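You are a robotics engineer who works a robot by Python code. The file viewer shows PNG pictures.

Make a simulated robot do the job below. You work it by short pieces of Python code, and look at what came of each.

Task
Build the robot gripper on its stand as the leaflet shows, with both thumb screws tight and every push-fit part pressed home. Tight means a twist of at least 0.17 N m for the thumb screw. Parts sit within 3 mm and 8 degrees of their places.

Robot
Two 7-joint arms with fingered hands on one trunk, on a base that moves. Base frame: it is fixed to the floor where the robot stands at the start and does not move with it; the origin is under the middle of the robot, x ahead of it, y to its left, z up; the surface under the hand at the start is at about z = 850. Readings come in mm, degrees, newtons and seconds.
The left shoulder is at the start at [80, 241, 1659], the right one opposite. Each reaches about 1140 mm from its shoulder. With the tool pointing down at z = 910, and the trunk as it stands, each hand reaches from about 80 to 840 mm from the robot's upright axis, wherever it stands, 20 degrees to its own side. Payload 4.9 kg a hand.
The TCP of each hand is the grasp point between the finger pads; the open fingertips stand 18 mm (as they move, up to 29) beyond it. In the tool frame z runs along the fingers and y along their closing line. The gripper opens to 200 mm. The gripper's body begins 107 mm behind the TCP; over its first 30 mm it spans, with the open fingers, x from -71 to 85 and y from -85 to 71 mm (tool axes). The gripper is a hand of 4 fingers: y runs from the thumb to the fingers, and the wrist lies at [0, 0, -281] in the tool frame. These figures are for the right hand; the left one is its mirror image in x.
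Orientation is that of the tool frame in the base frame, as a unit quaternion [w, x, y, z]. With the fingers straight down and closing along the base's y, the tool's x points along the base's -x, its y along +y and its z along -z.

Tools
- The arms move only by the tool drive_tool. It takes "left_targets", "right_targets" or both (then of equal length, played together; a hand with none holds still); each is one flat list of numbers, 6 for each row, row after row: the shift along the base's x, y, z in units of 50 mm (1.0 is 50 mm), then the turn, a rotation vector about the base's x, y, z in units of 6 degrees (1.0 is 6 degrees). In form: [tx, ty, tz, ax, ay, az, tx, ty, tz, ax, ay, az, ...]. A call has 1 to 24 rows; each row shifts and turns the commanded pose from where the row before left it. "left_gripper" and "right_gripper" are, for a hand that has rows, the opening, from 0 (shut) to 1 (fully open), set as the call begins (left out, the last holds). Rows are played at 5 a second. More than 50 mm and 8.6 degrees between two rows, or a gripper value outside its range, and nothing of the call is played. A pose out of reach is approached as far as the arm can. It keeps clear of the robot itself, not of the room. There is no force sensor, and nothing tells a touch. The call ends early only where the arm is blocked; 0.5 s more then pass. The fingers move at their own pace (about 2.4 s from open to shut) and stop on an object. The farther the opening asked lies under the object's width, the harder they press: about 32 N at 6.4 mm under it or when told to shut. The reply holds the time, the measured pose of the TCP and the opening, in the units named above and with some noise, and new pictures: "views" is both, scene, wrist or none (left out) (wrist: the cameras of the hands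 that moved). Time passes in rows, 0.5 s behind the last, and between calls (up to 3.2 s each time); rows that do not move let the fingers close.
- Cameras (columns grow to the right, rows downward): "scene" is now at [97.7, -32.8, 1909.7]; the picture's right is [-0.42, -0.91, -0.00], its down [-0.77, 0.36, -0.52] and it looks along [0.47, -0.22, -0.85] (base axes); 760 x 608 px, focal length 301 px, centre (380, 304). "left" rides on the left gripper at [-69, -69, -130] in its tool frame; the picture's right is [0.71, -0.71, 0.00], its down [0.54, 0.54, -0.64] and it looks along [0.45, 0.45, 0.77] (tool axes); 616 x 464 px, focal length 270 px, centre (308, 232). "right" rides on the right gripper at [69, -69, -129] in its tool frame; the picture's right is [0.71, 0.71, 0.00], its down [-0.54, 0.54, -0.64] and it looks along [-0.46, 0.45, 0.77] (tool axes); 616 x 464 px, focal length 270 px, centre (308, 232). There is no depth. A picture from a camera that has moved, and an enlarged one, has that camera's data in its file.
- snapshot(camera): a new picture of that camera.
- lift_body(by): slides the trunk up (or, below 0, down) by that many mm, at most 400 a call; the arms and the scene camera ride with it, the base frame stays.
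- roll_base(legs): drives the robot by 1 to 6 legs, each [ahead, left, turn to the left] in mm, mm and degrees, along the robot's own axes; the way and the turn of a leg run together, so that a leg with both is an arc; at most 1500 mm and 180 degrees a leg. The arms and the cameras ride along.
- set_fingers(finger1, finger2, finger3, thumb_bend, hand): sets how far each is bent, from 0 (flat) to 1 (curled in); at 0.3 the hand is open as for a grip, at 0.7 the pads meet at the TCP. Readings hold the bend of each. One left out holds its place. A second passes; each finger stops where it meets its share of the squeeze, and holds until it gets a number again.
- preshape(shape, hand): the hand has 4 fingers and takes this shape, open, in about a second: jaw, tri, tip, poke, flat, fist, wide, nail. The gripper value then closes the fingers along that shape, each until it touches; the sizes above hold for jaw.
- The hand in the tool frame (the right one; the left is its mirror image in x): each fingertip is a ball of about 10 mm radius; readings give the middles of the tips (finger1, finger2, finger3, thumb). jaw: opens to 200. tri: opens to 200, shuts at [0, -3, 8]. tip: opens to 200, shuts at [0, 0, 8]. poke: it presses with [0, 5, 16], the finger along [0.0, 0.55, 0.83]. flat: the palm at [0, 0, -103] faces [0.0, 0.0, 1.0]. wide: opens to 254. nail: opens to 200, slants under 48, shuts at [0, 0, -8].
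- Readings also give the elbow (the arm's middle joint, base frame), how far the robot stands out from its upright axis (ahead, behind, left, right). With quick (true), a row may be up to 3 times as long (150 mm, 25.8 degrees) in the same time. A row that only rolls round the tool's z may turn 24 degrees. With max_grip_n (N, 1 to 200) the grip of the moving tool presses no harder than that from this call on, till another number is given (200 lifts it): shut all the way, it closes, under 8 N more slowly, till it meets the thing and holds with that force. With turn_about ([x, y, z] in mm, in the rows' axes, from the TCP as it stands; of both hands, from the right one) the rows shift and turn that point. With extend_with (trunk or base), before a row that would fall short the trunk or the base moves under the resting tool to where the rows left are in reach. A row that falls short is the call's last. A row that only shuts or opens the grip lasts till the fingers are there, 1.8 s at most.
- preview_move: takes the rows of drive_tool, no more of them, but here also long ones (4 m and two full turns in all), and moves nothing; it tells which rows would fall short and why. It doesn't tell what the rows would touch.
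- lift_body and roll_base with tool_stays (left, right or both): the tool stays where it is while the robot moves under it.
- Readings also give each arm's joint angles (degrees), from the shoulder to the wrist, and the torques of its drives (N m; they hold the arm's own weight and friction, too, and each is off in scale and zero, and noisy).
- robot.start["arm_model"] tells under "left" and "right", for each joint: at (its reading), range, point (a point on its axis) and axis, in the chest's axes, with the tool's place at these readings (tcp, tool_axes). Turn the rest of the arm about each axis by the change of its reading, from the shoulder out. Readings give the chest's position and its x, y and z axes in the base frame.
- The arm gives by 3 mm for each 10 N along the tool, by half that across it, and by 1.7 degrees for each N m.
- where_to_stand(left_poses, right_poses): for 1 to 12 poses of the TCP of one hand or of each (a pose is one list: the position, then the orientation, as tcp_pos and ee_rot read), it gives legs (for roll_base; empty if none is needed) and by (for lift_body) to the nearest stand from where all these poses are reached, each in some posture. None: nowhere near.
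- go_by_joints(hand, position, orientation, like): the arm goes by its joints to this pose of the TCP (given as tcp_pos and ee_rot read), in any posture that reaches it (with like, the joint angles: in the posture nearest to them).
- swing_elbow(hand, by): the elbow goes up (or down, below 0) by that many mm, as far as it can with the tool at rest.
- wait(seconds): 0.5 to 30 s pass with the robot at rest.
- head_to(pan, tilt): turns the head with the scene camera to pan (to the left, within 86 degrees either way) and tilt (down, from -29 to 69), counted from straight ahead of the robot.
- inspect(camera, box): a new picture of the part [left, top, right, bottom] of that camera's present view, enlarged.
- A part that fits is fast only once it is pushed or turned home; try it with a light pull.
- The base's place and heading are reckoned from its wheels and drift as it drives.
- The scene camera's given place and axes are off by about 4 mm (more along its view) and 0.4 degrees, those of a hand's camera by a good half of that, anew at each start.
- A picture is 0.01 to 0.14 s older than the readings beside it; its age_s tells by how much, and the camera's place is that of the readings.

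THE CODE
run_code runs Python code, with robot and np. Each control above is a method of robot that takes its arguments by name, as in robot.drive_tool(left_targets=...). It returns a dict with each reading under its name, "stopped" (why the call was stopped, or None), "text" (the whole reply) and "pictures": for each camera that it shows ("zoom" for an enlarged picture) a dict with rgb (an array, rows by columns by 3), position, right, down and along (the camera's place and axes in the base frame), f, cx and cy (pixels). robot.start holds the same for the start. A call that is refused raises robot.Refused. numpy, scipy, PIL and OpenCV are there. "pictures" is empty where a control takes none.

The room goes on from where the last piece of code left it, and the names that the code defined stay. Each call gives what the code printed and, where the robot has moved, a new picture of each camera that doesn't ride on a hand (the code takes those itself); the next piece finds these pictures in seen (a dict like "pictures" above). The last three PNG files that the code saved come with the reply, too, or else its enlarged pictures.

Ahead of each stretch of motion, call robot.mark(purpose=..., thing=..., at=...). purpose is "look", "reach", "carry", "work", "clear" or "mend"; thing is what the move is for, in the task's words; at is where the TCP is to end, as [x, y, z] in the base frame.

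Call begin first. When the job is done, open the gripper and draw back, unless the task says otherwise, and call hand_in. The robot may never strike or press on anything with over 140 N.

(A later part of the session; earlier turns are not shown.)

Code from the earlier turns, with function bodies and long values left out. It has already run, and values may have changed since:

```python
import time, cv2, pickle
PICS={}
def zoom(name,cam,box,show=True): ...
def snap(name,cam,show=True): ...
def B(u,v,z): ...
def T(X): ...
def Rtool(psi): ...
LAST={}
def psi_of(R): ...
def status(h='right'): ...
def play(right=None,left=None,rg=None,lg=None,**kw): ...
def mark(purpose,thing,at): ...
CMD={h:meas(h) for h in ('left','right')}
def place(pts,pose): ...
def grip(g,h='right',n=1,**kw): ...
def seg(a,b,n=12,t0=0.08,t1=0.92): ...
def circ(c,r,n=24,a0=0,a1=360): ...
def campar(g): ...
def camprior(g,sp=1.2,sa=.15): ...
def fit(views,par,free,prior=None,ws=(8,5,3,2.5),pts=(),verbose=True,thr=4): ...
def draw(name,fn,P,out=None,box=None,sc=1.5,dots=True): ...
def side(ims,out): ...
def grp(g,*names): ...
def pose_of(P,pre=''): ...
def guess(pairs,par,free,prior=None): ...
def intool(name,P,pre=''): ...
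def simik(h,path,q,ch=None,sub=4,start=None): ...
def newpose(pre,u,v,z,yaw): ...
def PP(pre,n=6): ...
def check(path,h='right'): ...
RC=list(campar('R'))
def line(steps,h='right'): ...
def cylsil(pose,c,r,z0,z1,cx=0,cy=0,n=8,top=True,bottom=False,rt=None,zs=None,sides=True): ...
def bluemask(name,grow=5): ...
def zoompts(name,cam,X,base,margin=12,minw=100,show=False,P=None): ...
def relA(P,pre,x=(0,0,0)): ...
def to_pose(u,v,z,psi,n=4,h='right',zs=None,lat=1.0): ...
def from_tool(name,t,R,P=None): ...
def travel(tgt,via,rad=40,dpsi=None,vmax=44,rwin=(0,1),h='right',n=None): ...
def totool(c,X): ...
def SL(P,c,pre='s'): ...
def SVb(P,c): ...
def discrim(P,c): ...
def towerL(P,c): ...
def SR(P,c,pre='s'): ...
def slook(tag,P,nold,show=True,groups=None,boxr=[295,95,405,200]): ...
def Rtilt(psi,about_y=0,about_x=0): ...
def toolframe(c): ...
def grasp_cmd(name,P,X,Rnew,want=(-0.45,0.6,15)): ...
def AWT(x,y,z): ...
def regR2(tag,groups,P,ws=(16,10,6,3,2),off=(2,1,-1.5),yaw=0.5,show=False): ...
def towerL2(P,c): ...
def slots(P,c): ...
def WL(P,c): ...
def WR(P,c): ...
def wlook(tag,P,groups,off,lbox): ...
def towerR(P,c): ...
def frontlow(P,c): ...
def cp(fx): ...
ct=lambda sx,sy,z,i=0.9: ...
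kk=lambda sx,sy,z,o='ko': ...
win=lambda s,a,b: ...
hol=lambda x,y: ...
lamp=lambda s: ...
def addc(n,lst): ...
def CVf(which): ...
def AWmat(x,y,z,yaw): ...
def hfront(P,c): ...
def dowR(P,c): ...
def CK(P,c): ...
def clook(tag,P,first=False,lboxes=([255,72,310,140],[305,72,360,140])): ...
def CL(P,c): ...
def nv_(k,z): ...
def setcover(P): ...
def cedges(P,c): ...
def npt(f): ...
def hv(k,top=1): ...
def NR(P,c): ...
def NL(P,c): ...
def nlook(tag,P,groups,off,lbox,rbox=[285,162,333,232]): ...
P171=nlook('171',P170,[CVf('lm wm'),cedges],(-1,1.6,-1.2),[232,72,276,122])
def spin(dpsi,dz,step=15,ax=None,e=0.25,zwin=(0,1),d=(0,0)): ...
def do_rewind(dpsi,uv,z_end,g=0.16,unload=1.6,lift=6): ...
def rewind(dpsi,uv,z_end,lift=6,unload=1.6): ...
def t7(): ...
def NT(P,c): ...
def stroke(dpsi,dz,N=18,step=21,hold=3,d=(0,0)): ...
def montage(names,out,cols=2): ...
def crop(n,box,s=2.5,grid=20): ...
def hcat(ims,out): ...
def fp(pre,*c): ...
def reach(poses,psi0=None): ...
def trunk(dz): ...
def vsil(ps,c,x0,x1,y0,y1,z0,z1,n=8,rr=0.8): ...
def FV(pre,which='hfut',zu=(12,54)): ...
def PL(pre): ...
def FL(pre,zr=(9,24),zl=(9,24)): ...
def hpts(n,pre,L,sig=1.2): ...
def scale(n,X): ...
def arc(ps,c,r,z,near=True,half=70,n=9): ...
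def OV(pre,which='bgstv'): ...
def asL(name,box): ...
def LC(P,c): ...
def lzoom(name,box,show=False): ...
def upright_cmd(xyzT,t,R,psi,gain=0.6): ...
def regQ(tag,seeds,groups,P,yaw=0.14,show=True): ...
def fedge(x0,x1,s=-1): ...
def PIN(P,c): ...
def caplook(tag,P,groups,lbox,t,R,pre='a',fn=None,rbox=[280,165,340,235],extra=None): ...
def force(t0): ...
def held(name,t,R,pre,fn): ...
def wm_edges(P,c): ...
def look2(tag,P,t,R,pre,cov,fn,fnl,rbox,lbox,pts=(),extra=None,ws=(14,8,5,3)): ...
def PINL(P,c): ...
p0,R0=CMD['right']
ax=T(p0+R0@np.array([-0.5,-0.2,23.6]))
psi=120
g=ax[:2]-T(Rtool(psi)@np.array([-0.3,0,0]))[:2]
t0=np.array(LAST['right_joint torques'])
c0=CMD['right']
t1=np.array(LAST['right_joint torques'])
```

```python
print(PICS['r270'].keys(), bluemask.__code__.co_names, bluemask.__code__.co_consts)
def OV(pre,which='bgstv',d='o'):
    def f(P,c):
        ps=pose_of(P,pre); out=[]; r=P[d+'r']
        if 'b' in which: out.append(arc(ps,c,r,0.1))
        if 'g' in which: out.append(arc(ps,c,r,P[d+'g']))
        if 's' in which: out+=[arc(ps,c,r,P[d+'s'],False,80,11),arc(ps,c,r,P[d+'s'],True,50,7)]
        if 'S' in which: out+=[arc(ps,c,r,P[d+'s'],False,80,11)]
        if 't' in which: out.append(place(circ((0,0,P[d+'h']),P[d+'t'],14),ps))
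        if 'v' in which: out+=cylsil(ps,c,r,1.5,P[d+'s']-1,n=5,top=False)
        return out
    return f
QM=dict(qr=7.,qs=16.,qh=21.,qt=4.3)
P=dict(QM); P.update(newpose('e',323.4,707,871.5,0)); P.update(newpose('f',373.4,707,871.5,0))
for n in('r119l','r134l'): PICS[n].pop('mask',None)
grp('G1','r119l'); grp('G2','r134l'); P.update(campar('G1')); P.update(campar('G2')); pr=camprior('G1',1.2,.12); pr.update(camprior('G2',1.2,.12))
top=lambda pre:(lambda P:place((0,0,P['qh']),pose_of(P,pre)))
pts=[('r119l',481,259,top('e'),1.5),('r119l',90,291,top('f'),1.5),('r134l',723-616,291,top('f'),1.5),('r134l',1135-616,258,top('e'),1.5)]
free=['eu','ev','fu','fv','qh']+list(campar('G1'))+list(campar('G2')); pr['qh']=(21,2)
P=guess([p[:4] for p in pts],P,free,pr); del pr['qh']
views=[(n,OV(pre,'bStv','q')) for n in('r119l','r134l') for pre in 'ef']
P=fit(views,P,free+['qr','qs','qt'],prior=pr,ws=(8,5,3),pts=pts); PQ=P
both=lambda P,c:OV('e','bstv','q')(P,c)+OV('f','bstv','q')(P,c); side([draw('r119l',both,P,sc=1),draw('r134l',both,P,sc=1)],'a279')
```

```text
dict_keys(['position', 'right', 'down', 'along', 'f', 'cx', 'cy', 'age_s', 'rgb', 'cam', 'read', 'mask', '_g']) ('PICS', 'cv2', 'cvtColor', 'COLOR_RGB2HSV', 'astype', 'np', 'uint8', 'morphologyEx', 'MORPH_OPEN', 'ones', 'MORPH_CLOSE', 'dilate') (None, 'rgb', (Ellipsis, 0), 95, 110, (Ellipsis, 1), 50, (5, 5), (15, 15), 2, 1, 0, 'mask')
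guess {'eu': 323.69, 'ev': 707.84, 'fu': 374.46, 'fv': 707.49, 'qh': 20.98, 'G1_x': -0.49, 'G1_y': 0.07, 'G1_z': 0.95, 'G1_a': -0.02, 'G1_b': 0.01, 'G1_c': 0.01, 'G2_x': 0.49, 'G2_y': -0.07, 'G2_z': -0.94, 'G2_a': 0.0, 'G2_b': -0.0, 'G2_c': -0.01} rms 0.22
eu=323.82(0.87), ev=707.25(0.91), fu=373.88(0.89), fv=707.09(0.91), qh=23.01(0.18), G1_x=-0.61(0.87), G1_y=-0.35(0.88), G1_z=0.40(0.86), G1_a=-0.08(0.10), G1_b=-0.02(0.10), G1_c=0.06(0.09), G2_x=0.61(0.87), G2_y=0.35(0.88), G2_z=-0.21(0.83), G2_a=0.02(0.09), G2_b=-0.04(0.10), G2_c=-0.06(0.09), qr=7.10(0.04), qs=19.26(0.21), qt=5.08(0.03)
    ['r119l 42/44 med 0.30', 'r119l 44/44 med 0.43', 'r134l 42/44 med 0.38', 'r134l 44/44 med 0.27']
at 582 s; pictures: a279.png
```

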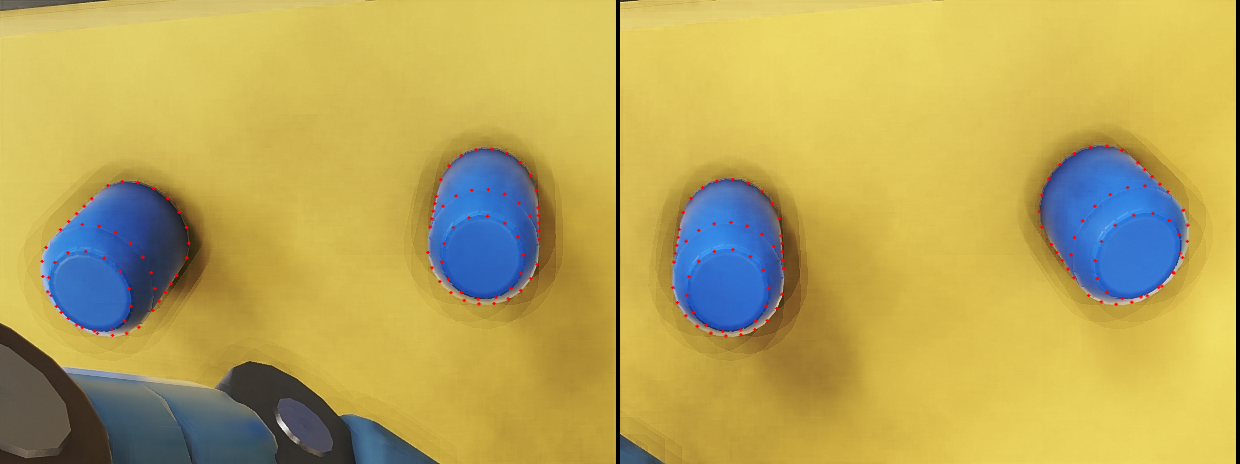

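```python
QM={k:PQ[k] for k in QM}; QM['qr']=7.0
mark('clear','cap',(-351,611,1050))
play(right=line([(0,0,-1),(0,0,0),(0,0,5),(0,0,13),(0,0,17),(1,0,14),(3,1,7)]),rg=0.13); status()
lzoom('l280',[240,70,385,180],show=True)
path=travel((B(325.5,706.5,928),Rtool(72)),via=[(-320,618,1060),(-170,660,1052),(100,695,1000),(312,706,958)],rad=35,vmax=44,rwin=(0.2,0.85)); check(path); print(np.array([np.r_[T(p),psi_of(R)] for p,R in path]).round(0)[:9])
qs=simik('right',path,LAST['right_joint angles'])
if qs[:,5].min()>-114 and len(path)<=24:
    mark('reach','lamp',(325.5,706.5,900)); play(right=path); status()
    zoom('r280','right',[280,140,340,215])
```

```text
right t=583.6 T [-349.3  611.8 1048.1] psi 119.84 tilt [-0.19  0.18] | cmd [-347.4  612.4 1049.6] psi 120.00 err [-1.9 -0.6 -1.5] gap 25.4 stop None
   tips [[144.5, -0.3, -13.2], [0.1, 22.0, 8.7], [-145.2, 0.9, -13.0], [0.1, -22.5, 8.1]] q [-47.4, 35.6, 40.2, 71.9, -22.3, -99.4, 6.1] tau [0.21, 28.1, -5.32, 10.57, -0.21, -0.24, 0.01]
    left shift [ 0.53 -0.36  1.  ]
rows 20 q end [ -5.  20.  64.  84. -18. -93. -14.] min margin [ 60.  81.  82.  49. 142.   8. 158.] max step 4.9 leaf 148.8
[[-338.  614. 1052.  120.]
 [-321.  618. 1056.  120.]
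 [-295.  625. 1058.  120.]
 [-260.  635. 1057.  120.]
 [-219.  646. 1055.  118.]
 [-176.  657. 1051.  115.]
 [-134.  665. 1045.  111.]
 [ -91.  670. 1037.  106.]
 [ -48.  676. 1029.  102.]]
right t=588.8 T [324.3 705.4 926.8] psi 71.92 tilt [0.16 0.01] | cmd [325.5 706.5 928. ] psi 72.00 err [-1.2 -1.1 -1.2] gap 25.4 stop None
   tips [[145.8, 0.6, -13.3], [0.1, 22.0, 8.7], [-145.1, 0.0, -13.7], [0.1, -22.5, 8.1]] q [-5.0, 19.5, 63.5, 83.9, -17.4, -92.5, -13.0] tau [0.7, 16.25, -4.1, 10.81, -0.28, -0.15, 0.02]
at 589 s; pictures: scene, l280.png, r280.png
```

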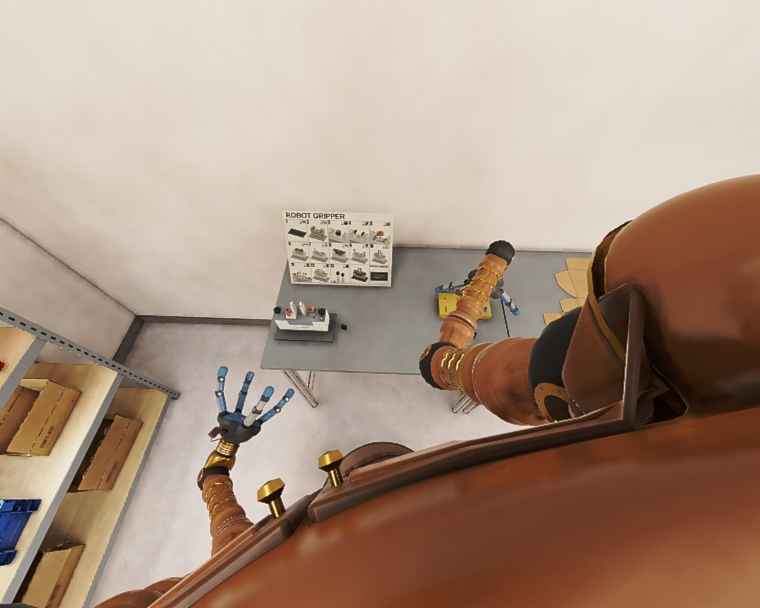

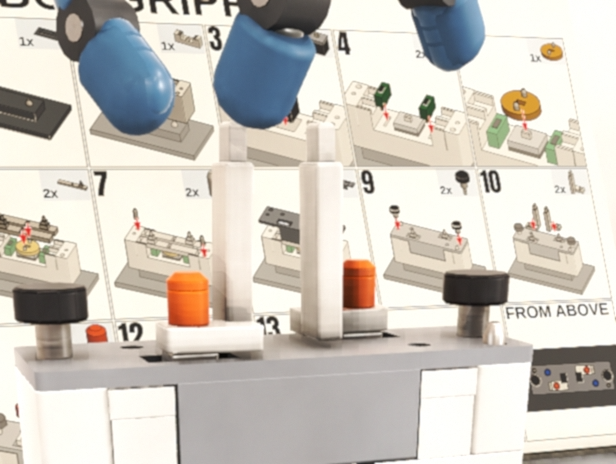

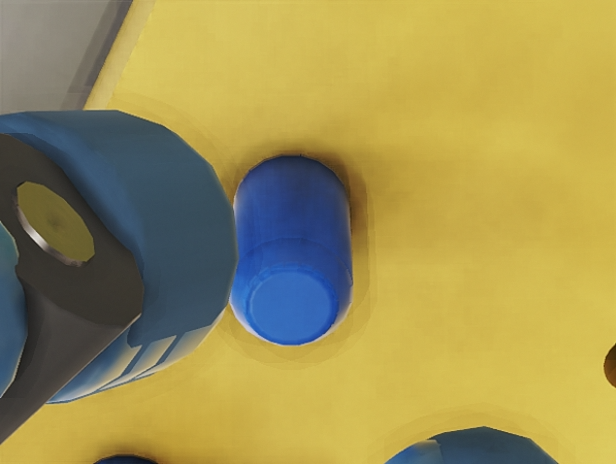

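```python
hsv=cv2.cvtColor(PICS['r280']['rgb'],cv2.COLOR_RGB2HSV)
for x,y in[(290,305),(290,200),(340,220),(300,255),(180,200),(215,280),(100,140),(480,450)]: print((x,y),hsv[y,x])
def fmask(n,grow=3):
    hsv=cv2.cvtColor(PICS[n]['rgb'],cv2.COLOR_RGB2HSV).astype(int); m=((hsv[...,0]>95)&(hsv[...,0]<107)&(hsv[...,1]>50)&(hsv[...,1]<175)).astype(np.uint8)
    m=cv2.morphologyEx(m,cv2.MORPH_OPEN,np.ones((7,7),np.uint8)); m=cv2.morphologyEx(m,cv2.MORPH_CLOSE,np.ones((11,11),np.uint8)); m=cv2.dilate(m,np.ones((2*grow+1,2*grow+1),np.uint8)); PICS[n]['mask']=m>0
print(PICS['r270']['mask'].dtype,PICS['r270']['mask'].mean())
fmask('r280'); P=dict(QM); P.update(newpose('e',323.8,707.3,871.5,0))
P=guess([('r280',292,305,top('e'))],P,['eu','ev'])
P=fit([('r280',OV('e','bStv','q'))],P,['eu','ev','ez'],prior={'ez':(871.5,1)},ws=(6,4,3)); side([draw('r280',OV('e','bstv','q'),P,sc=1)],'a280'); P280=P
X=place((0,0,15.3),pose_of(P,'e')); print(totool(PICS['r280'],X).round(2)); g=grasp_cmd('r280',P,X,Rtool(72),want=(-0.3,0.0,12.8)); print(g)
lzoom('l281',[240,70,385,180],show=True)
```

```text
(290, 305) [108 181 185]
(290, 200) [112 164 115]
(340, 220) [112 121 101]
(300, 255) [111 181 141]
(180, 200) [102  99  93]
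(215, 280) [103  99  90]
(100, 140) [102  93  93]
(480, 450) [103 107  86]
bool 0.6278199171518137
guess {'eu': 322.62, 'ev': 707.35} rms 0.00
eu=233.50(0.00), ev=670.35(0.00), ez=871.50(1.00)
    ['r280 0/44 med -1.00']
[ 72.56 -63.14  40.52]
[236.89692316 668.74097704 900.00555349]
    left shift [-3.41  1.23  1.  ]
at 589 s; pictures: a280.png, l281.png
```

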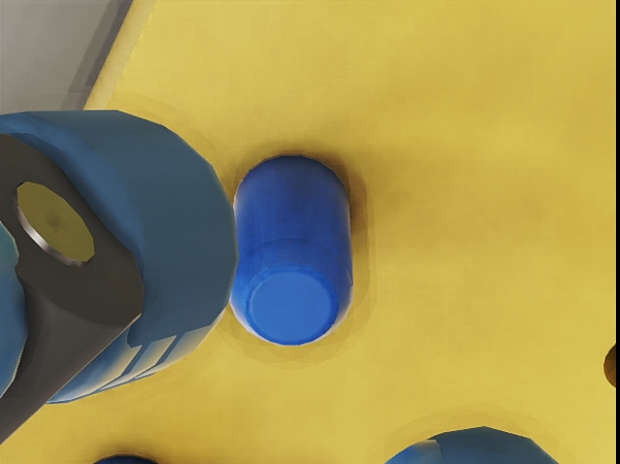

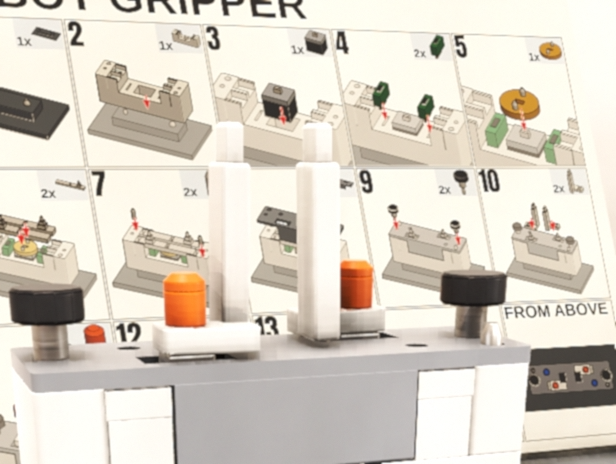

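```python
def fmask(n,grow=3):
    hsv=cv2.cvtColor(PICS[n]['rgb'],cv2.COLOR_RGB2HSV).astype(int); m=((hsv[...,0]>95)&(hsv[...,0]<107)&(hsv[...,1]>50)&(hsv[...,1]<175)).astype(np.uint8)
    m=cv2.morphologyEx(m,cv2.MORPH_OPEN,np.ones((7,7),np.uint8)); m=cv2.morphologyEx(m,cv2.MORPH_CLOSE,np.ones((11,11),np.uint8)); m=cv2.dilate(m,np.ones((2*grow+1,2*grow+1),np.uint8)); PICS[n]['mask']=m==0
fmask('r280'); P=dict(QM); P.update(newpose('e',323.8,707.3,871.5,0))
P=guess([('r280',292,305,top('e'))],P,['eu','ev'])
P=fit([('r280',OV('e','bStv','q'))],P,['eu','ev','ez'],prior={'ez':(871.5,1)},ws=(6,4,3)); side([draw('r280',OV('e','bstv','q'),P,sc=1)],'a280'); P280=P
X=place((0,0,15.3),pose_of(P,'e')); print(totool(PICS['r280'],X).round(2)); g=grasp_cmd('r280',P,X,Rtool(72),want=(-0.3,0.0,12.8)); print(g)
```

```text
guess {'eu': 322.62, 'ev': 707.35} rms 0.00
eu=323.06(0.23), ev=707.39(0.13), ez=871.41(0.47)
    ['r280 34/44 med 0.73']
[-1.32 -0.46 40.93]
[326.45760927 705.77944335 899.91604559]
at 589 s; pictures: a280.png
```

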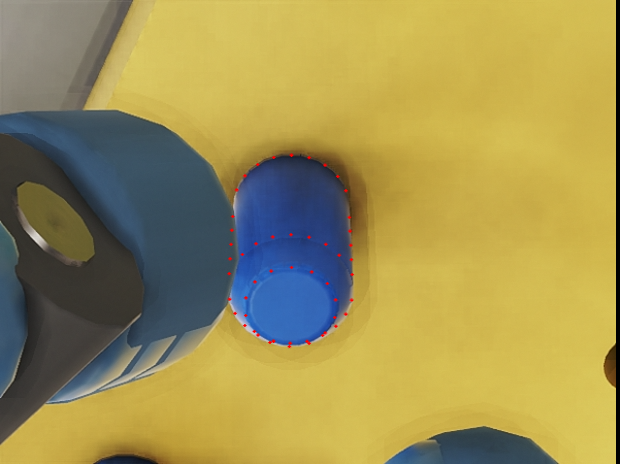

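```python
def picklamp(tag,pre,P,g,psi):
    play(right=to_pose(g[0],g[1],g[2],psi,n=5,lat=0.6)); status()
    zoom('r'+tag,'right',[280,165,340,240],show=False); fmask('r'+tag)
    P=fit([('r'+tag,OV(pre,'bStv','q'))],P,[pre+'u',pre+'v',pre+'z'],prior={pre+'z':(871.5,1.2)},ws=(20,12,6,3)); side([draw('r'+tag,OV(pre,'bstv','q'),P,sc=1)],'a'+tag)
    w=totool(PICS['r'+tag],place((0,0,15.3),pose_of(P,pre))); print(w.round(2))
    ok=abs(w[0]+0.3)<1.1 and abs(w[1])<2 and 10.5<w[2]<14.3
    if ok:
        grip(0,n=3,max_grip_n=8); status(); zoom('r%sb'%tag,'right',[280,165,340,240])
        mark('carry','lamp',LAMPTO); play(right=line([(0,0,2),(0,0,5),(0,0,7),(0,0,7),(0,0,4)])); status()
        zoom('r%sc'%tag,'right',[280,165,340,240]); fmask('r%sc'%tag)
    return P,ok
LAMPTO=(-365,637,1000)
P,ok=picklamp('282','e',P280,(326.4,705.8,900),72); print(ok)
```

```text
right t=590.1 T [325.1 705.2 896.6] psi 71.92 tilt [ 0.09 -0.07] | cmd [326.4 705.8 900. ] psi 72.00 err [-1.3 -0.6 -3.4] gap 25.4 stop None
   tips [[145.8, 0.6, -13.3], [0.1, 22.0, 8.7], [-145.1, 0.0, -13.7], [0.1, -22.5, 8.1]] q [-4.7, 20.0, 64.9, 79.8, -18.0, -88.4, -13.4] tau [-0.2, 16.27, -4.44, 11.35, -0.06, -0.16, -0.05]
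eu=323.09(0.19), ev=706.21(0.10), ez=872.49(0.33)
    ['r282 42/44 med 0.44']
[-0.04  0.17 10.95]
right t=592.0 T [325.1 705.5 896.8] psi 71.92 tilt [0.16 0.01] | cmd [326.4 705.8 900. ] psi 72.00 err [-1.3 -0.3 -3.2] gap 10.0 stop None
   tips [[125.3, -0.2, 0.9], [-0.3, 13.9, 7.8], [-123.4, 0.0, 3.7], [0.8, -14.0, 8.5]] q [-4.7, 20.0, 64.9, 79.8, -18.0, -88.4, -13.4] tau [-0.03, 16.53, -4.22, 11.04, -0.19, -0.21, -0.02]
right t=593.4 T [324.2 706.  923.3] psi 71.92 tilt [0.16 0.01] | cmd [326.4 705.8 925. ] psi 72.00 err [-2.2  0.2 -1.7] gap 10.0 stop None
   tips [[116.4, 0.3, 6.3], [-0.3, 13.9, 7.8], [-114.7, 0.1, 7.3], [0.8, -14.0, 8.5]] q [-5.6, 19.7, 64.6, 83.6, -17.8, -92.0, -13.4] tau [0.63, 16.39, -4.47, 10.77, -0.28, -0.27, -0.06]
True
at 593 s; pictures: scene, a282.png, r282b.png, r282c.png
```

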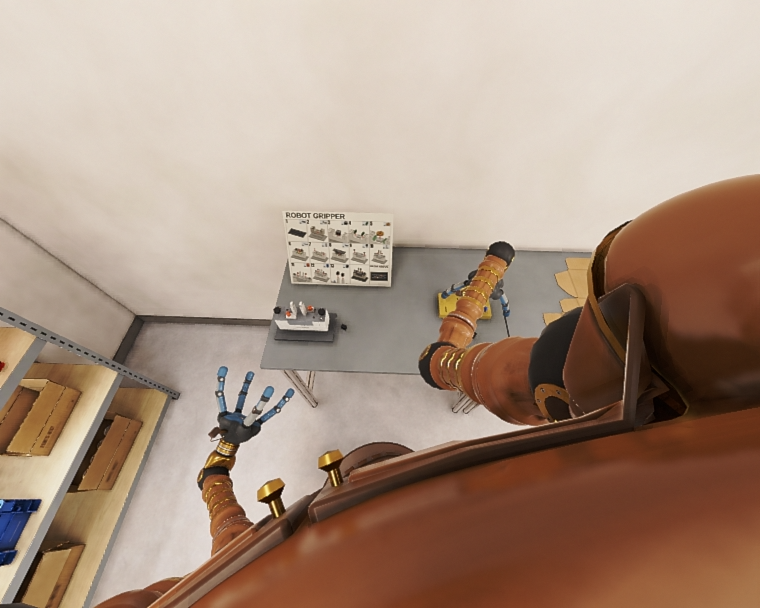

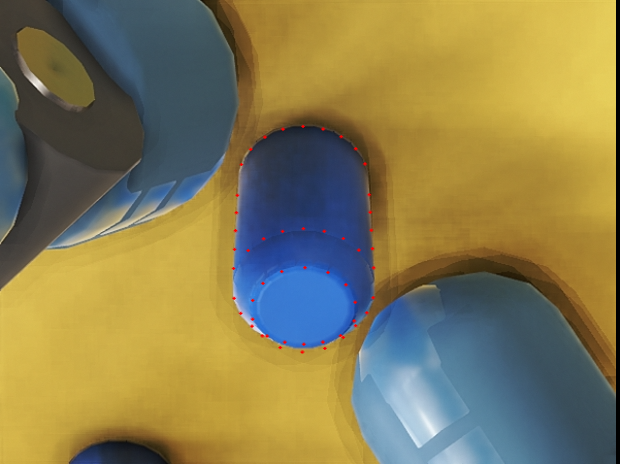

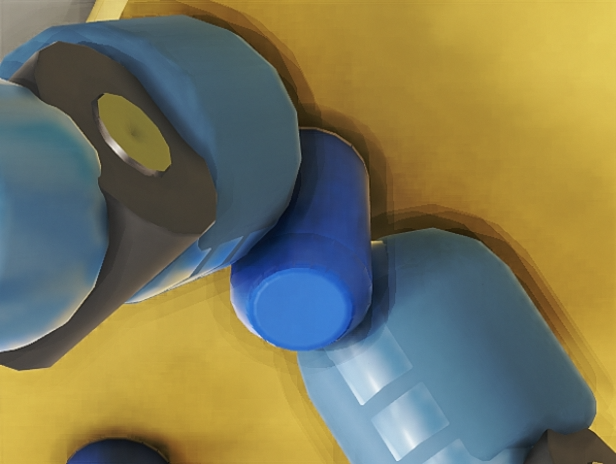

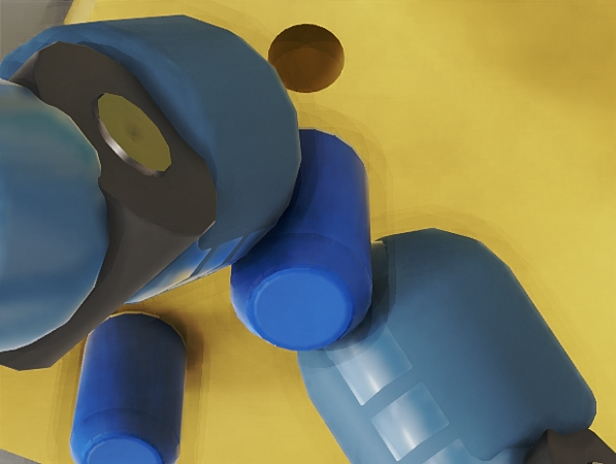

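```python
def heldfit(n,pre,P,dz,topxy):
    P=dict(P); P[pre+'z']+=dz; z=P[pre+'z']
    P=guess([(n,*topxy,top(pre))],P,[pre+'u',pre+'v'])
    P=fit([(n,OV(pre,'bStv','q'))],P,[pre+k for k in('u','v','z','rx','ry')],prior={pre+'z':(z,.7),pre+'rx':(0,2.5),pre+'ry':(0,2.5)},ws=(8,5,3)); t,R=intool(n,P,pre); print(t.round(2),R[:,2].round(3)); side([draw(n,OV(pre,'bstv','q'),P,sc=1)],'h'+n); return t,R
dz=T(np.array(PICS['r282c']['position']))[2]-T(np.array(PICS['r282']['position']))[2]; print(dz)
tE,RE=heldfit('r282c','e',P,dz,(301,308))
tgt=upright_cmd(AWT(-50,13.54,88.5)+[2.0,-0.9,0],tE,RE,72,gain=0.3); e=T(tgt[0]); print(e)
path=travel(tgt,via=[(315,706,975),(0,690,1035),(-220,665,1068),(e[0],e[1]+3,1070),(e[0],e[1],1040)],rad=24,n=24); check(path); a=np.array([np.r_[T(p),psi_of(R)] for p,R in path]); print(a.round(0)[-11:],np.linalg.norm(np.diff(a[:,:3],axis=0),axis=1).max())
```

```text
25.0
guess {'eu': 322.8, 'ev': 707.07} rms 0.00
eu=323.05(0.24), ev=707.54(0.18), ez=898.15(0.43), erx=1.36(0.29), ery=-0.51(0.30)
    ['r282c 30/44 med 0.46']
[-0.11  0.28 25.67] [-0.    -0.024 -1.   ]
[-364.81833752  637.4193227   993.06997856]
rows 24 q end [-46.  43.  50.  55. -31. -87.  52.] min margin [ 59.  81.  82.  48. 133.   8. 120.] max step 5.9 leaf 144.4
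[[-119.  677. 1053.   72.]
 [-160.  672. 1059.   72.]
 [-201.  667. 1065.   72.]
 [-242.  661. 1068.   72.]
 [-283.  654. 1069.   72.]
 [-324.  647. 1069.   72.]
 [-359.  641. 1066.   72.]
 [-365.  638. 1039.   72.]
 [-365.  637. 1017.   72.]
 [-365.  637. 1002.   72.]
 [-365.  637.  993.   72.]] 41.687995759806974
at 593 s; pictures: hr282c.png
```

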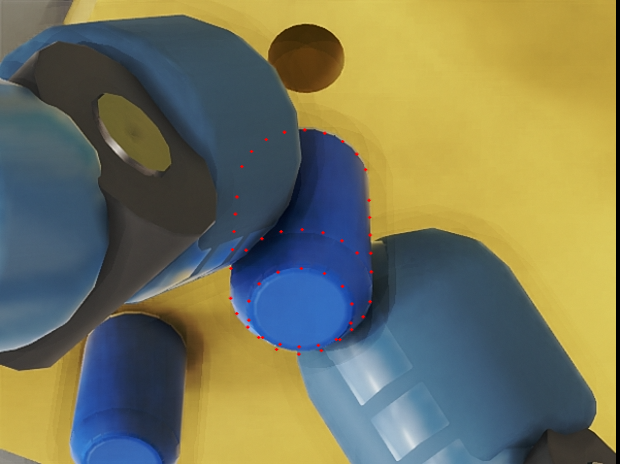

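```python
play(right=path); status()
snap('r283','right'); zoom('r283z','right',[275,150,345,240]); lzoom('l283',[252,118,296,164],show=True)
```

```text
right t=599.1 T [-367.   638.   991.4] psi 71.82 tilt [-0.15 -0.17] | cmd [-364.8  637.4  993.1] psi 72.00 err [-2.1  0.6 -1.7] gap 10.2 stop None
   tips [[115.0, 0.1, 5.9], [-0.3, 13.9, 7.8], [-114.7, 0.1, 7.3], [0.8, -14.0, 8.5]] q [-45.5, 42.0, 48.8, 56.3, -29.8, -87.3, 51.8] tau [-0.07, 29.87, -5.7, 10.16, -0.01, -0.25, -0.08]
    left shift [ 1.28 -0.92  1.  ]
at 599 s; pictures: scene, r283.png, r283z.png, l283.png
```

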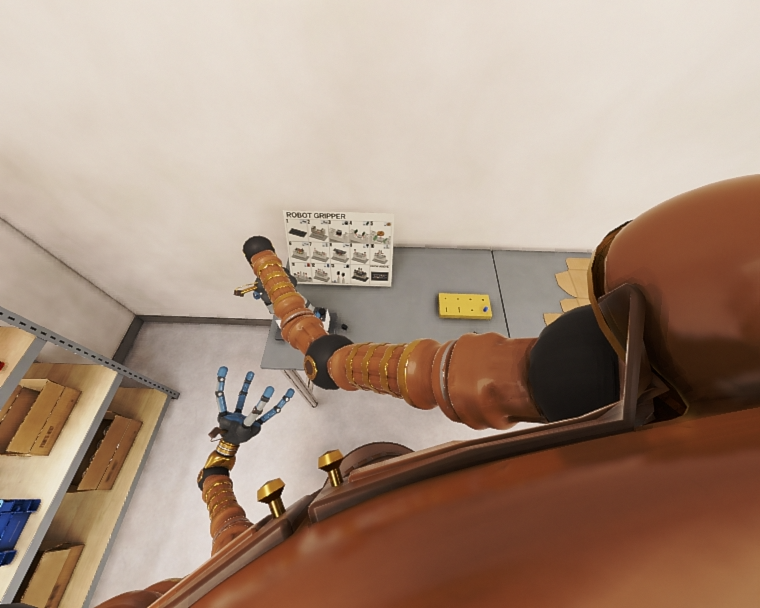

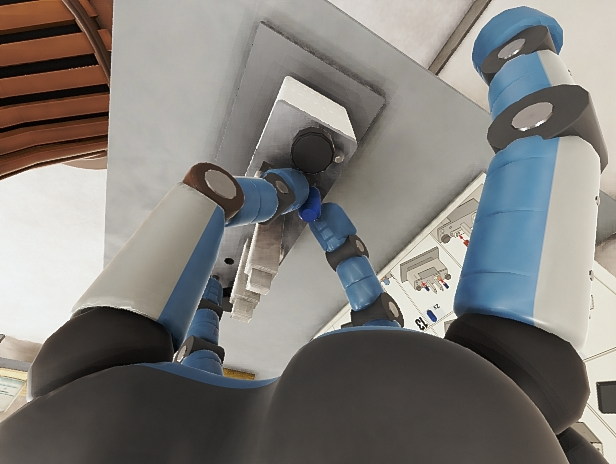

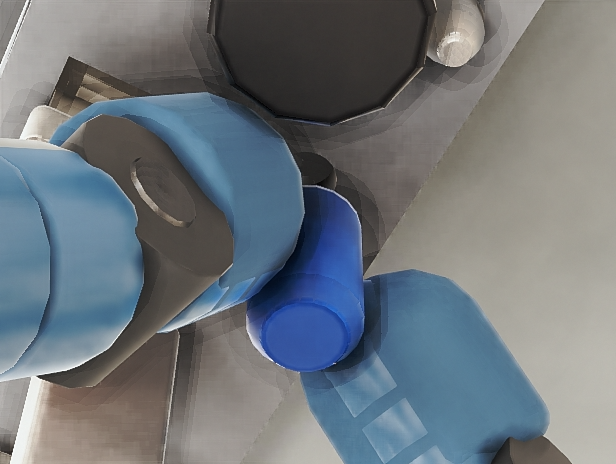

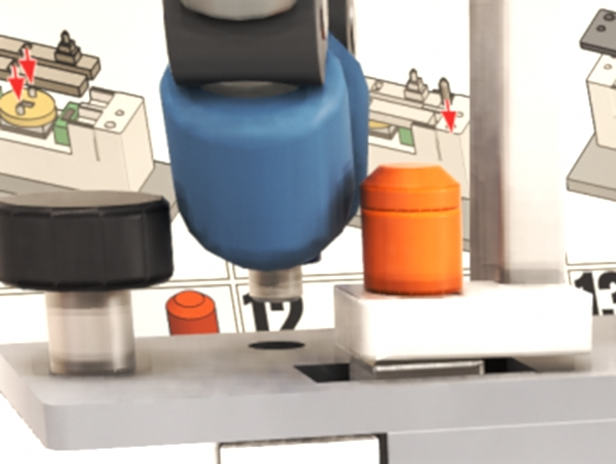

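```python
def covL(P,c):
    ps=pose_of(P,'c'); t=P['ct']
    return [place(circ((-50,13.54,t),P['hr'],10,130,230),ps),place(seg((-80,P['cw'],t-.15),(-42,P['cw'],t-.15),12),ps),place(seg((-51.92,-21.24,t),(-51.92,-10,t),6),ps),place(seg((-51.92,-21.24,t),(-46,-21.24,t),4),ps)]
def STEM(pre):
    def f(P,c):
        ps=pose_of(P,pre); return cylsil(ps,c,P['qa'],-P['ql']+0.8,-1.8,n=5,top=False)+[arc(ps,c,P['qa']-.3,-P['ql'],True,55,7)]
    return f
def lamplook(tag,P,t,R,pre,cov,lbox,far,free=True,ws=(12,8,5,3),rbox=[275,150,345,240],extra_free=()):
    b=snap('r%sf'%tag,'right',show=False); zoom('r'+tag,'right',rbox,show=False); grp('R','r'+tag,'r%sf'%tag); fmask('r'+tag); lzoom('l'+tag,lbox); bluemask('l'+tag,2)
    views=[('r'+tag,cov)]
    if far:
        zoompts('r%sh'%tag,'right',np.concatenate(far(P,b)),b,minw=110); grp('R','r%sh'%tag); bluemask('r%sh'%tag); views.append(('r%sh'%tag,far))
    pr=camprior('R',3,.1); pr['R_c']=(0.08,.12)
    P=fit(views,P,list(RC),prior=pr,ws=ws,verbose=False)
    P.update(zip(PP(pre),from_tool('r'+tag,t,R,P))); print('pred',relA(P,pre))
    pr.update({pre+'rx':(P[pre+'rx'],2),pre+'ry':(P[pre+'ry'],2)})
    P=fit(views+[('r'+tag,OV(pre,'bStv','q')),('l'+tag,STEM(pre))],P,list(RC)+[pre+k for k in('u','v','z','rx','ry')]+list(extra_free),prior=pr,ws=(8,5,3))
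    print('stem end',relA(P,pre,(0,0,-P['ql'])),'body',relA(P,pre),'top',relA(P,pre,(0,0,23)))
    side([draw('r'+tag,lambda P,c:cov(P,c)+OV(pre,'bStv','q')(P,c),P,sc=1),draw('l'+tag,lambda P,c:STEM(pre)(P,c)+CVf('lm lp')(P,c),P,sc=1)],'a'+tag); return P
QM.update(qa=3.9,ql=5.8)
P=setcover(P171); P.update(QM); P.update(campar('R')); P['R_c']=0.08; grp('R','r283z','r283')
P=guess([('r283z',70,56,cp((-51.92,-21.24,6.06))),('r283z',457,50,cp((-78,19,12.9))),('r283',229,261,cp((50,-13.54,6.06)))],P,RC[:3],{'R_z':(-1,2)})
P=lamplook('284',P,tE,RE,'e',covL,[259,133,283,155],CVf('lp'),extra_free=['qa','ql']); P284=P
```

```text
guess {'R_x': -1.72, 'R_y': -3.56, 'R_z': -1.74} rms 1.62
    left shift [ 1.29 -0.92  1.  ]
pred [-49.21  13.8   86.62]
R_x=-1.14(0.29), R_y=-2.91(0.20), R_z=-0.63(0.30), R_a=-0.11(0.08), R_b=0.11(0.08), R_c=0.14(0.04), eu=-366.05(0.06), ev=640.27(0.14), ez=965.51(0.26), erx=1.22(0.36), ery=-0.17(0.35), qa=3.90(0.04), ql=5.54(0.25)
    ['r284 27/32 med 0.28', 'r284h 16/16 med 0.05', 'r284 34/44 med 0.71', 'l284 16/17 med 0.28']
stem end [-49.12  14.48  81.07] body [-49.14  14.37  86.61] top [-49.2   13.87 109.61]
at 599 s; pictures: a284.png
```

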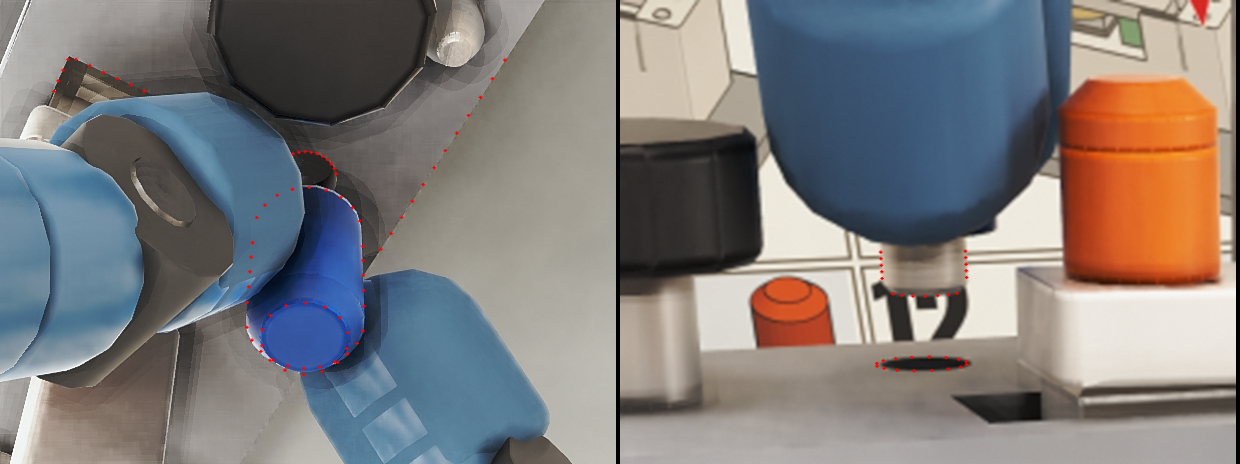

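```python
QM.update(qa=3.9,ql=5.55); mark('work','lamp',(-365.6,636.6,982))
tE,RE=intool('r284',P284,'e')
play(right=line([(-0.4,-0.4,-1.2),(-0.35,-0.4,-2.2),(0,0,-1.4),(0,0,-0.6)])); status()
P=lamplook('285',P284,tE,RE,'e',covL,[259,133,283,155],CVf('lp'),ws=(16,10,5,3)); P285=P
```

```text
right t=600.1 T [-366.5  636.1  986.4] psi 71.92 tilt [-0.05 -0.41] | cmd [-365.6  636.6  987.7] psi 72.00 err [-1.  -0.5 -1.3] gap 10.3 stop None
   tips [[115.0, 0.1, 5.9], [-0.3, 13.9, 7.8], [-114.7, 0.1, 7.3], [0.8, -14.0, 8.5]] q [-45.3, 42.0, 48.7, 55.4, -29.9, -86.7, 52.1] tau [0.34, 30.06, -6.04, 9.68, -0.21, -0.19, -0.01]
    left shift [ 0.81 -0.55  1.  ]
pred [-49.23  13.35  81.73]
R_x=1.04(0.29), R_y=-3.38(0.20), R_z=-2.00(0.31), R_a=-0.08(0.08), R_b=0.07(0.08), R_c=0.08(0.04), eu=-366.28(0.04), ev=639.54(0.13), ez=960.10(0.07), erx=1.69(0.36), ery=1.57(0.27)
    ['r285 20/32 med 0.19', 'r285h 16/16 med 0.03', 'r285 33/44 med 0.69', 'l285 16/17 med 0.27']
stem end [-49.52  13.8   75.66] body [-49.37  13.63  81.2 ] top [-48.73  12.96 104.18]
at 600 s; pictures: scene, a285.png
```

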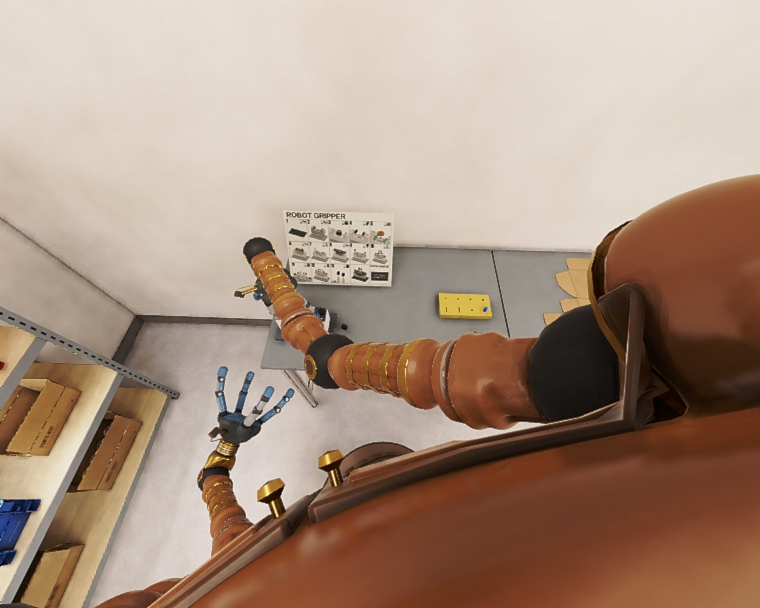

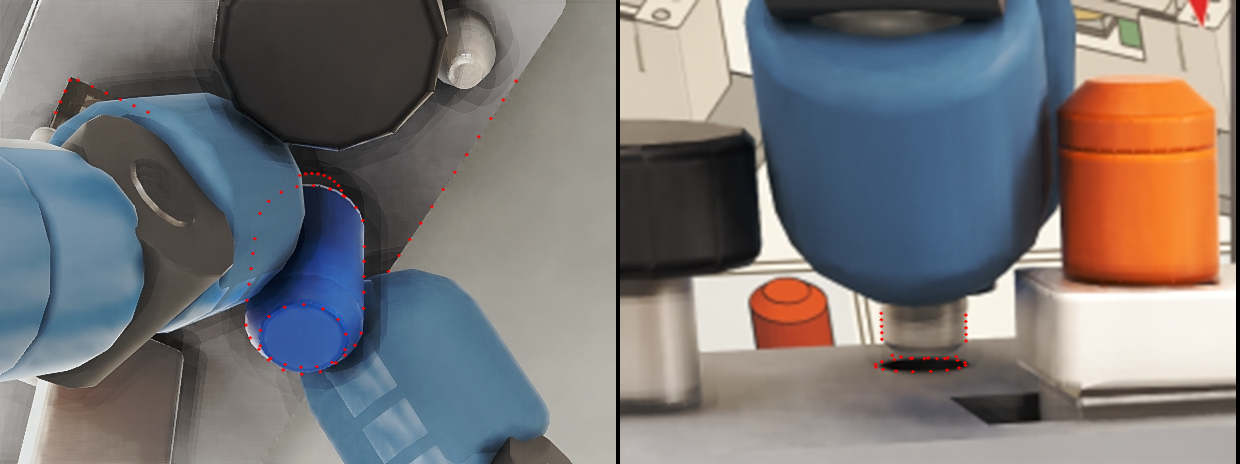

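```python
t0=np.array(LAST['right_joint torques'])
play(right=line([(-0.3,-0.1,-0.5),(-0.1,0,-1.0),(0,0,-1.0),(0,0,-0.8)])); status(); print(force(t0))
lzoom('l286',[259,133,283,155],show=True); zoom('r286','right',[275,150,345,240])
```

```text
right t=601.1 T [-367.5  637.1  983.6] psi 71.82 tilt [-0.06 -0.25] | cmd [-366.   636.5  984.4] psi 72.00 err [-1.5  0.6 -0.8] gap 10.2 stop None
   tips [[115.0, 0.1, 5.9], [0.1, 14.9, 7.8], [-114.7, 0.1, 7.3], [0.3, -13.1, 7.8]] q [-45.0, 42.1, 48.6, 54.7, -30.0, -86.2, 52.3] tau [-0.77, 28.69, -5.14, 9.08, 0.09, -0.27, -0.08]
(np.float64(1.4999999999999991), np.float64(1.3699999999999974))
    left shift [ 0.45 -0.7   1.  ]
at 601 s; pictures: scene, l286.png, r286.png
```

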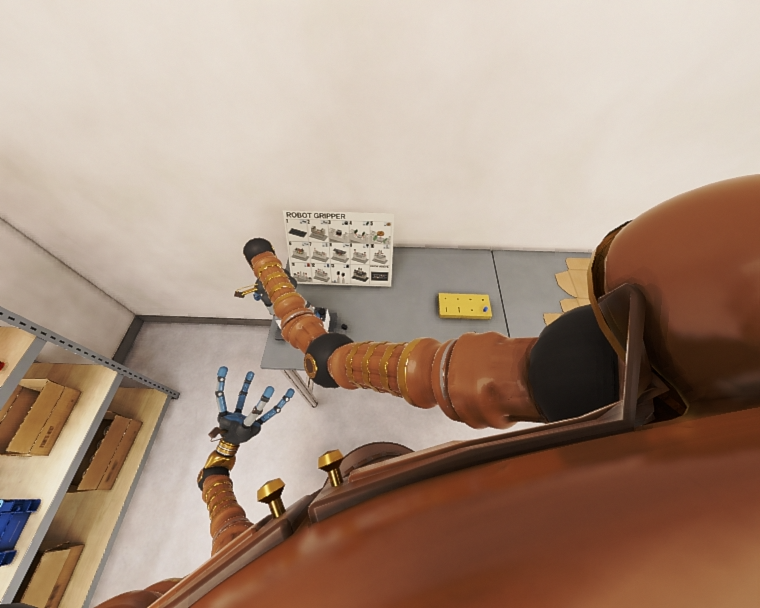

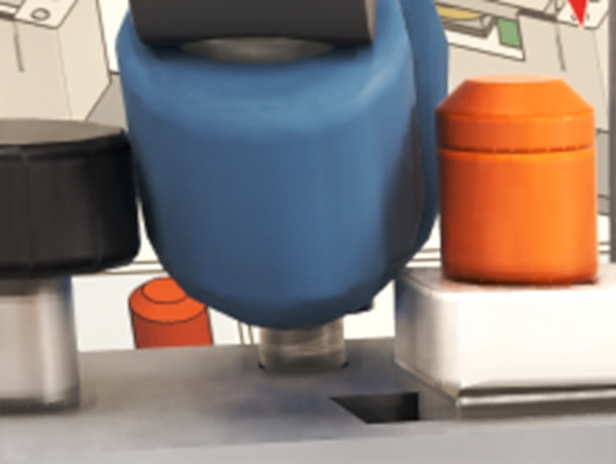

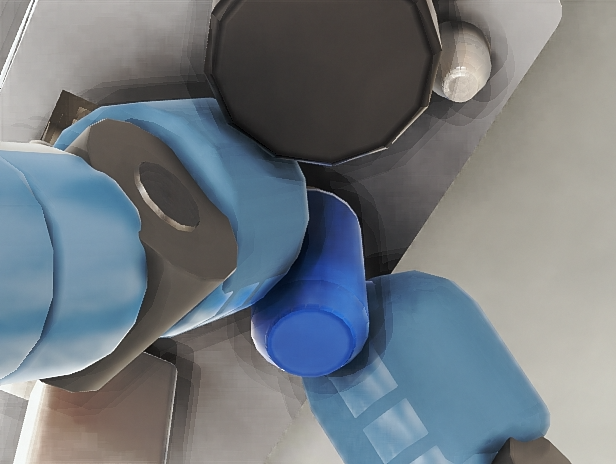

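```python
def STEM(pre,bottom=True):
    def f(P,c):
        ps=pose_of(P,pre); return cylsil(ps,c,P['qa'],-P['ql']+1.6,-1.8,n=5,top=False)+([arc(ps,c,P['qa']-.3,-P['ql'],True,55,7)] if bottom else [])
    return f
def lampfit2(tag,P,pre,cov,lbox,far,topxy,body,rbox=[275,150,345,240]):
    b=snap('r%sf'%tag,'right',show=False); zoom('r'+tag,'right',rbox,show=False); grp('R','r'+tag,'r%sf'%tag); fmask('r'+tag); lzoom('l'+tag,lbox); bluemask('l'+tag,2)
    zoompts('r%sh'%tag,'right',np.concatenate(far(P,b)),b,minw=110); grp('R','r%sh'%tag); bluemask('r%sh'%tag); views=[('r'+tag,cov),('r%sh'%tag,far)]
    pr=camprior('R',3,.1); pr['R_c']=(0.08,.12); P=fit(views,P,list(RC),prior=pr,ws=(16,10,5,3),verbose=False)
    P[pre+'z']=878.9+body; P=guess([('r'+tag,*topxy,top(pre))],P,[pre+'rx',pre+'ry'])
    pr.update({pre+'z':(878.9+body,.2)})
    P=fit(views+[('r'+tag,OV(pre,'bStv','q')),('l'+tag,STEM(pre,False))],P,list(RC)+[pre+k for k in('u','v','z','rx','ry')],prior=pr,ws=(8,5,3))
    print('stem end',relA(P,pre,(0,0,-P['ql'])),'body',relA(P,pre),'top',relA(P,pre,(0,0,23)))
    side([draw('r'+tag,lambda P,c:cov(P,c)+OV(pre,'bStv','q')(P,c),P,sc=1),draw('l'+tag,lambda P,c:STEM(pre)(P,c)+OV(pre,'b','q')(P,c)+CVf('lm lp')(P,c),P,sc=1)],'a'+tag); return P
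covL2=lambda P,c:covL(P,c)[1:]+[place(seg((-90.07,-20,P['ct']-.15),(-90.07,24,P['ct']-.15),10),pose_of(P,'c'))]
P=lampfit2('287',dict(P285),'e',covL2,[259,133,283,155],CVf('lp'),(311,343),79.5); P287=P
```

```text
left shift [ 0.44 -0.71  1.  ]
guess {'erx': -1.3, 'ery': -1.62} rms 0.00
R_x=-0.10(0.28), R_y=-3.35(0.22), R_z=-1.20(0.29), R_a=-0.09(0.08), R_b=0.07(0.08), R_c=0.06(0.04), eu=-366.50(0.05), ev=639.86(0.14), ez=958.47(0.16), erx=-0.62(0.37), ery=-0.37(0.32)
    ['r287 16/32 med 0.13', 'r287h 16/16 med 0.06', 'r287 33/44 med 0.37', 'l287 10/10 med 0.13']
stem end [-49.55  13.89  74.03] body [-49.58  13.95  79.57] top [-49.74  14.2  102.57]
at 601 s; pictures: a287.png
```

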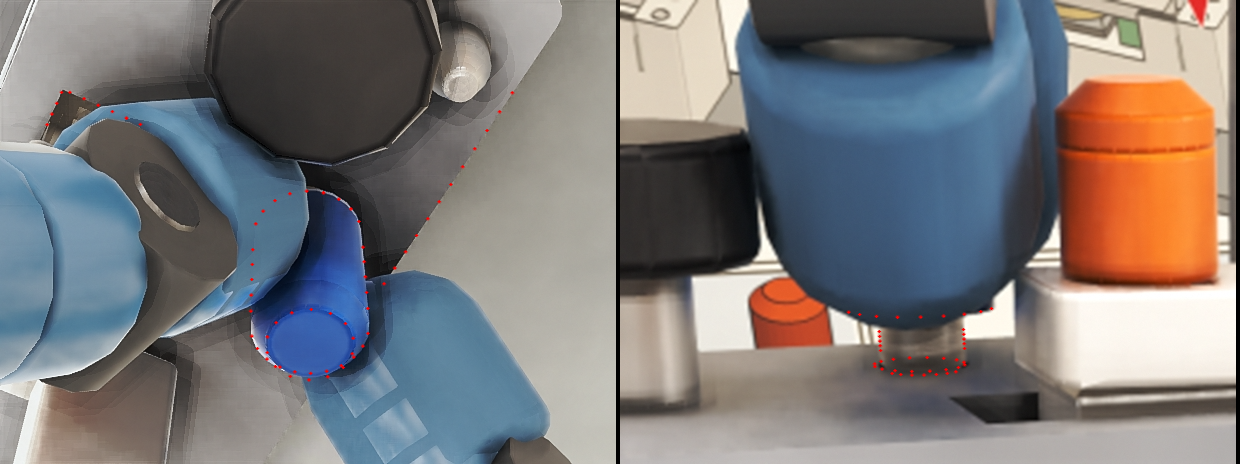

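```python
play(right=line([(-0.3,-0.35,0),(-0.3,-0.35,0)])); status(); print(force(t0))
lzoom('l288',[259,133,283,155],show=True); zoom('r288','right',[275,150,345,240])
```

```text
right t=601.5 T [-367.9  637.   983.5] psi 71.82 tilt [-0.06 -0.25] | cmd [-366.6  635.8  984.4] psi 72.00 err [-1.3  1.2 -0.9] gap 10.2 stop None
   tips [[115.0, 0.1, 5.9], [0.1, 14.9, 7.8], [-114.7, 0.1, 7.3], [0.3, -13.1, 7.8]] q [-45.0, 42.2, 48.6, 54.6, -30.0, -86.2, 52.3] tau [-0.3, 29.08, -5.55, 8.55, 0.1, -0.17, 0.0]
(np.float64(2.8249999999999975), np.float64(0.9800000000000004))
    left shift [ 0.51 -0.33  1.  ]
at 602 s; pictures: scene, l288.png, r288.png
```

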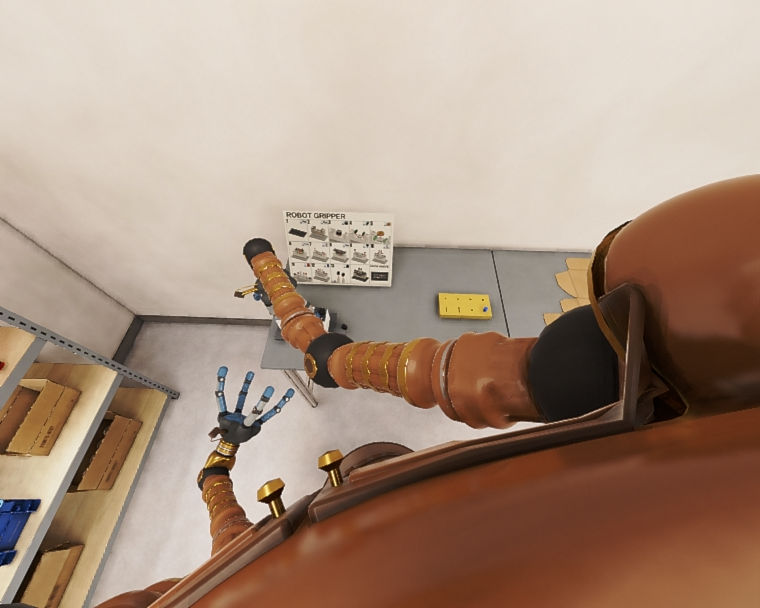

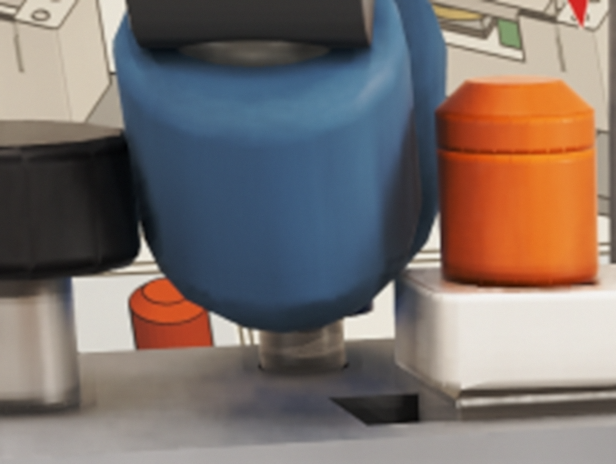

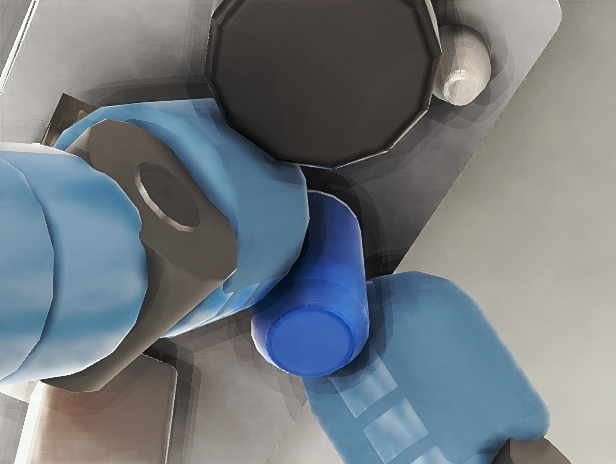

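```python
play(right=spin(4,0,step=2.5,ax=np.array([0,0.3,0]),d=(0.3,0.1))); status(); print(force(t0))
lzoom('l289',[259,133,283,155],show=True); zoom('r289','right',[275,150,345,240])
```

```text
right t=602.3 T [-367.7  636.7  983.2] psi 75.93 tilt [ 0.25 -0.05] | cmd [-366.2  635.9  984.4] psi 76.00 err [-1.5  0.7 -1.2] gap 10.1 stop None
   tips [[115.0, 0.1, 5.9], [0.1, 14.9, 7.8], [-114.7, 0.1, 7.3], [0.3, -13.1, 7.8]] q [-45.4, 42.3, 49.4, 54.6, -30.9, -85.9, 48.2] tau [-0.28, 28.02, -5.51, 8.57, 0.26, -0.5, 0.04]
(np.float64(2.7749999999999986), np.float64(2.039999999999999))
    left shift [ 1.09 -0.67  1.  ]
at 602 s; pictures: scene, l289.png, r289.png
```

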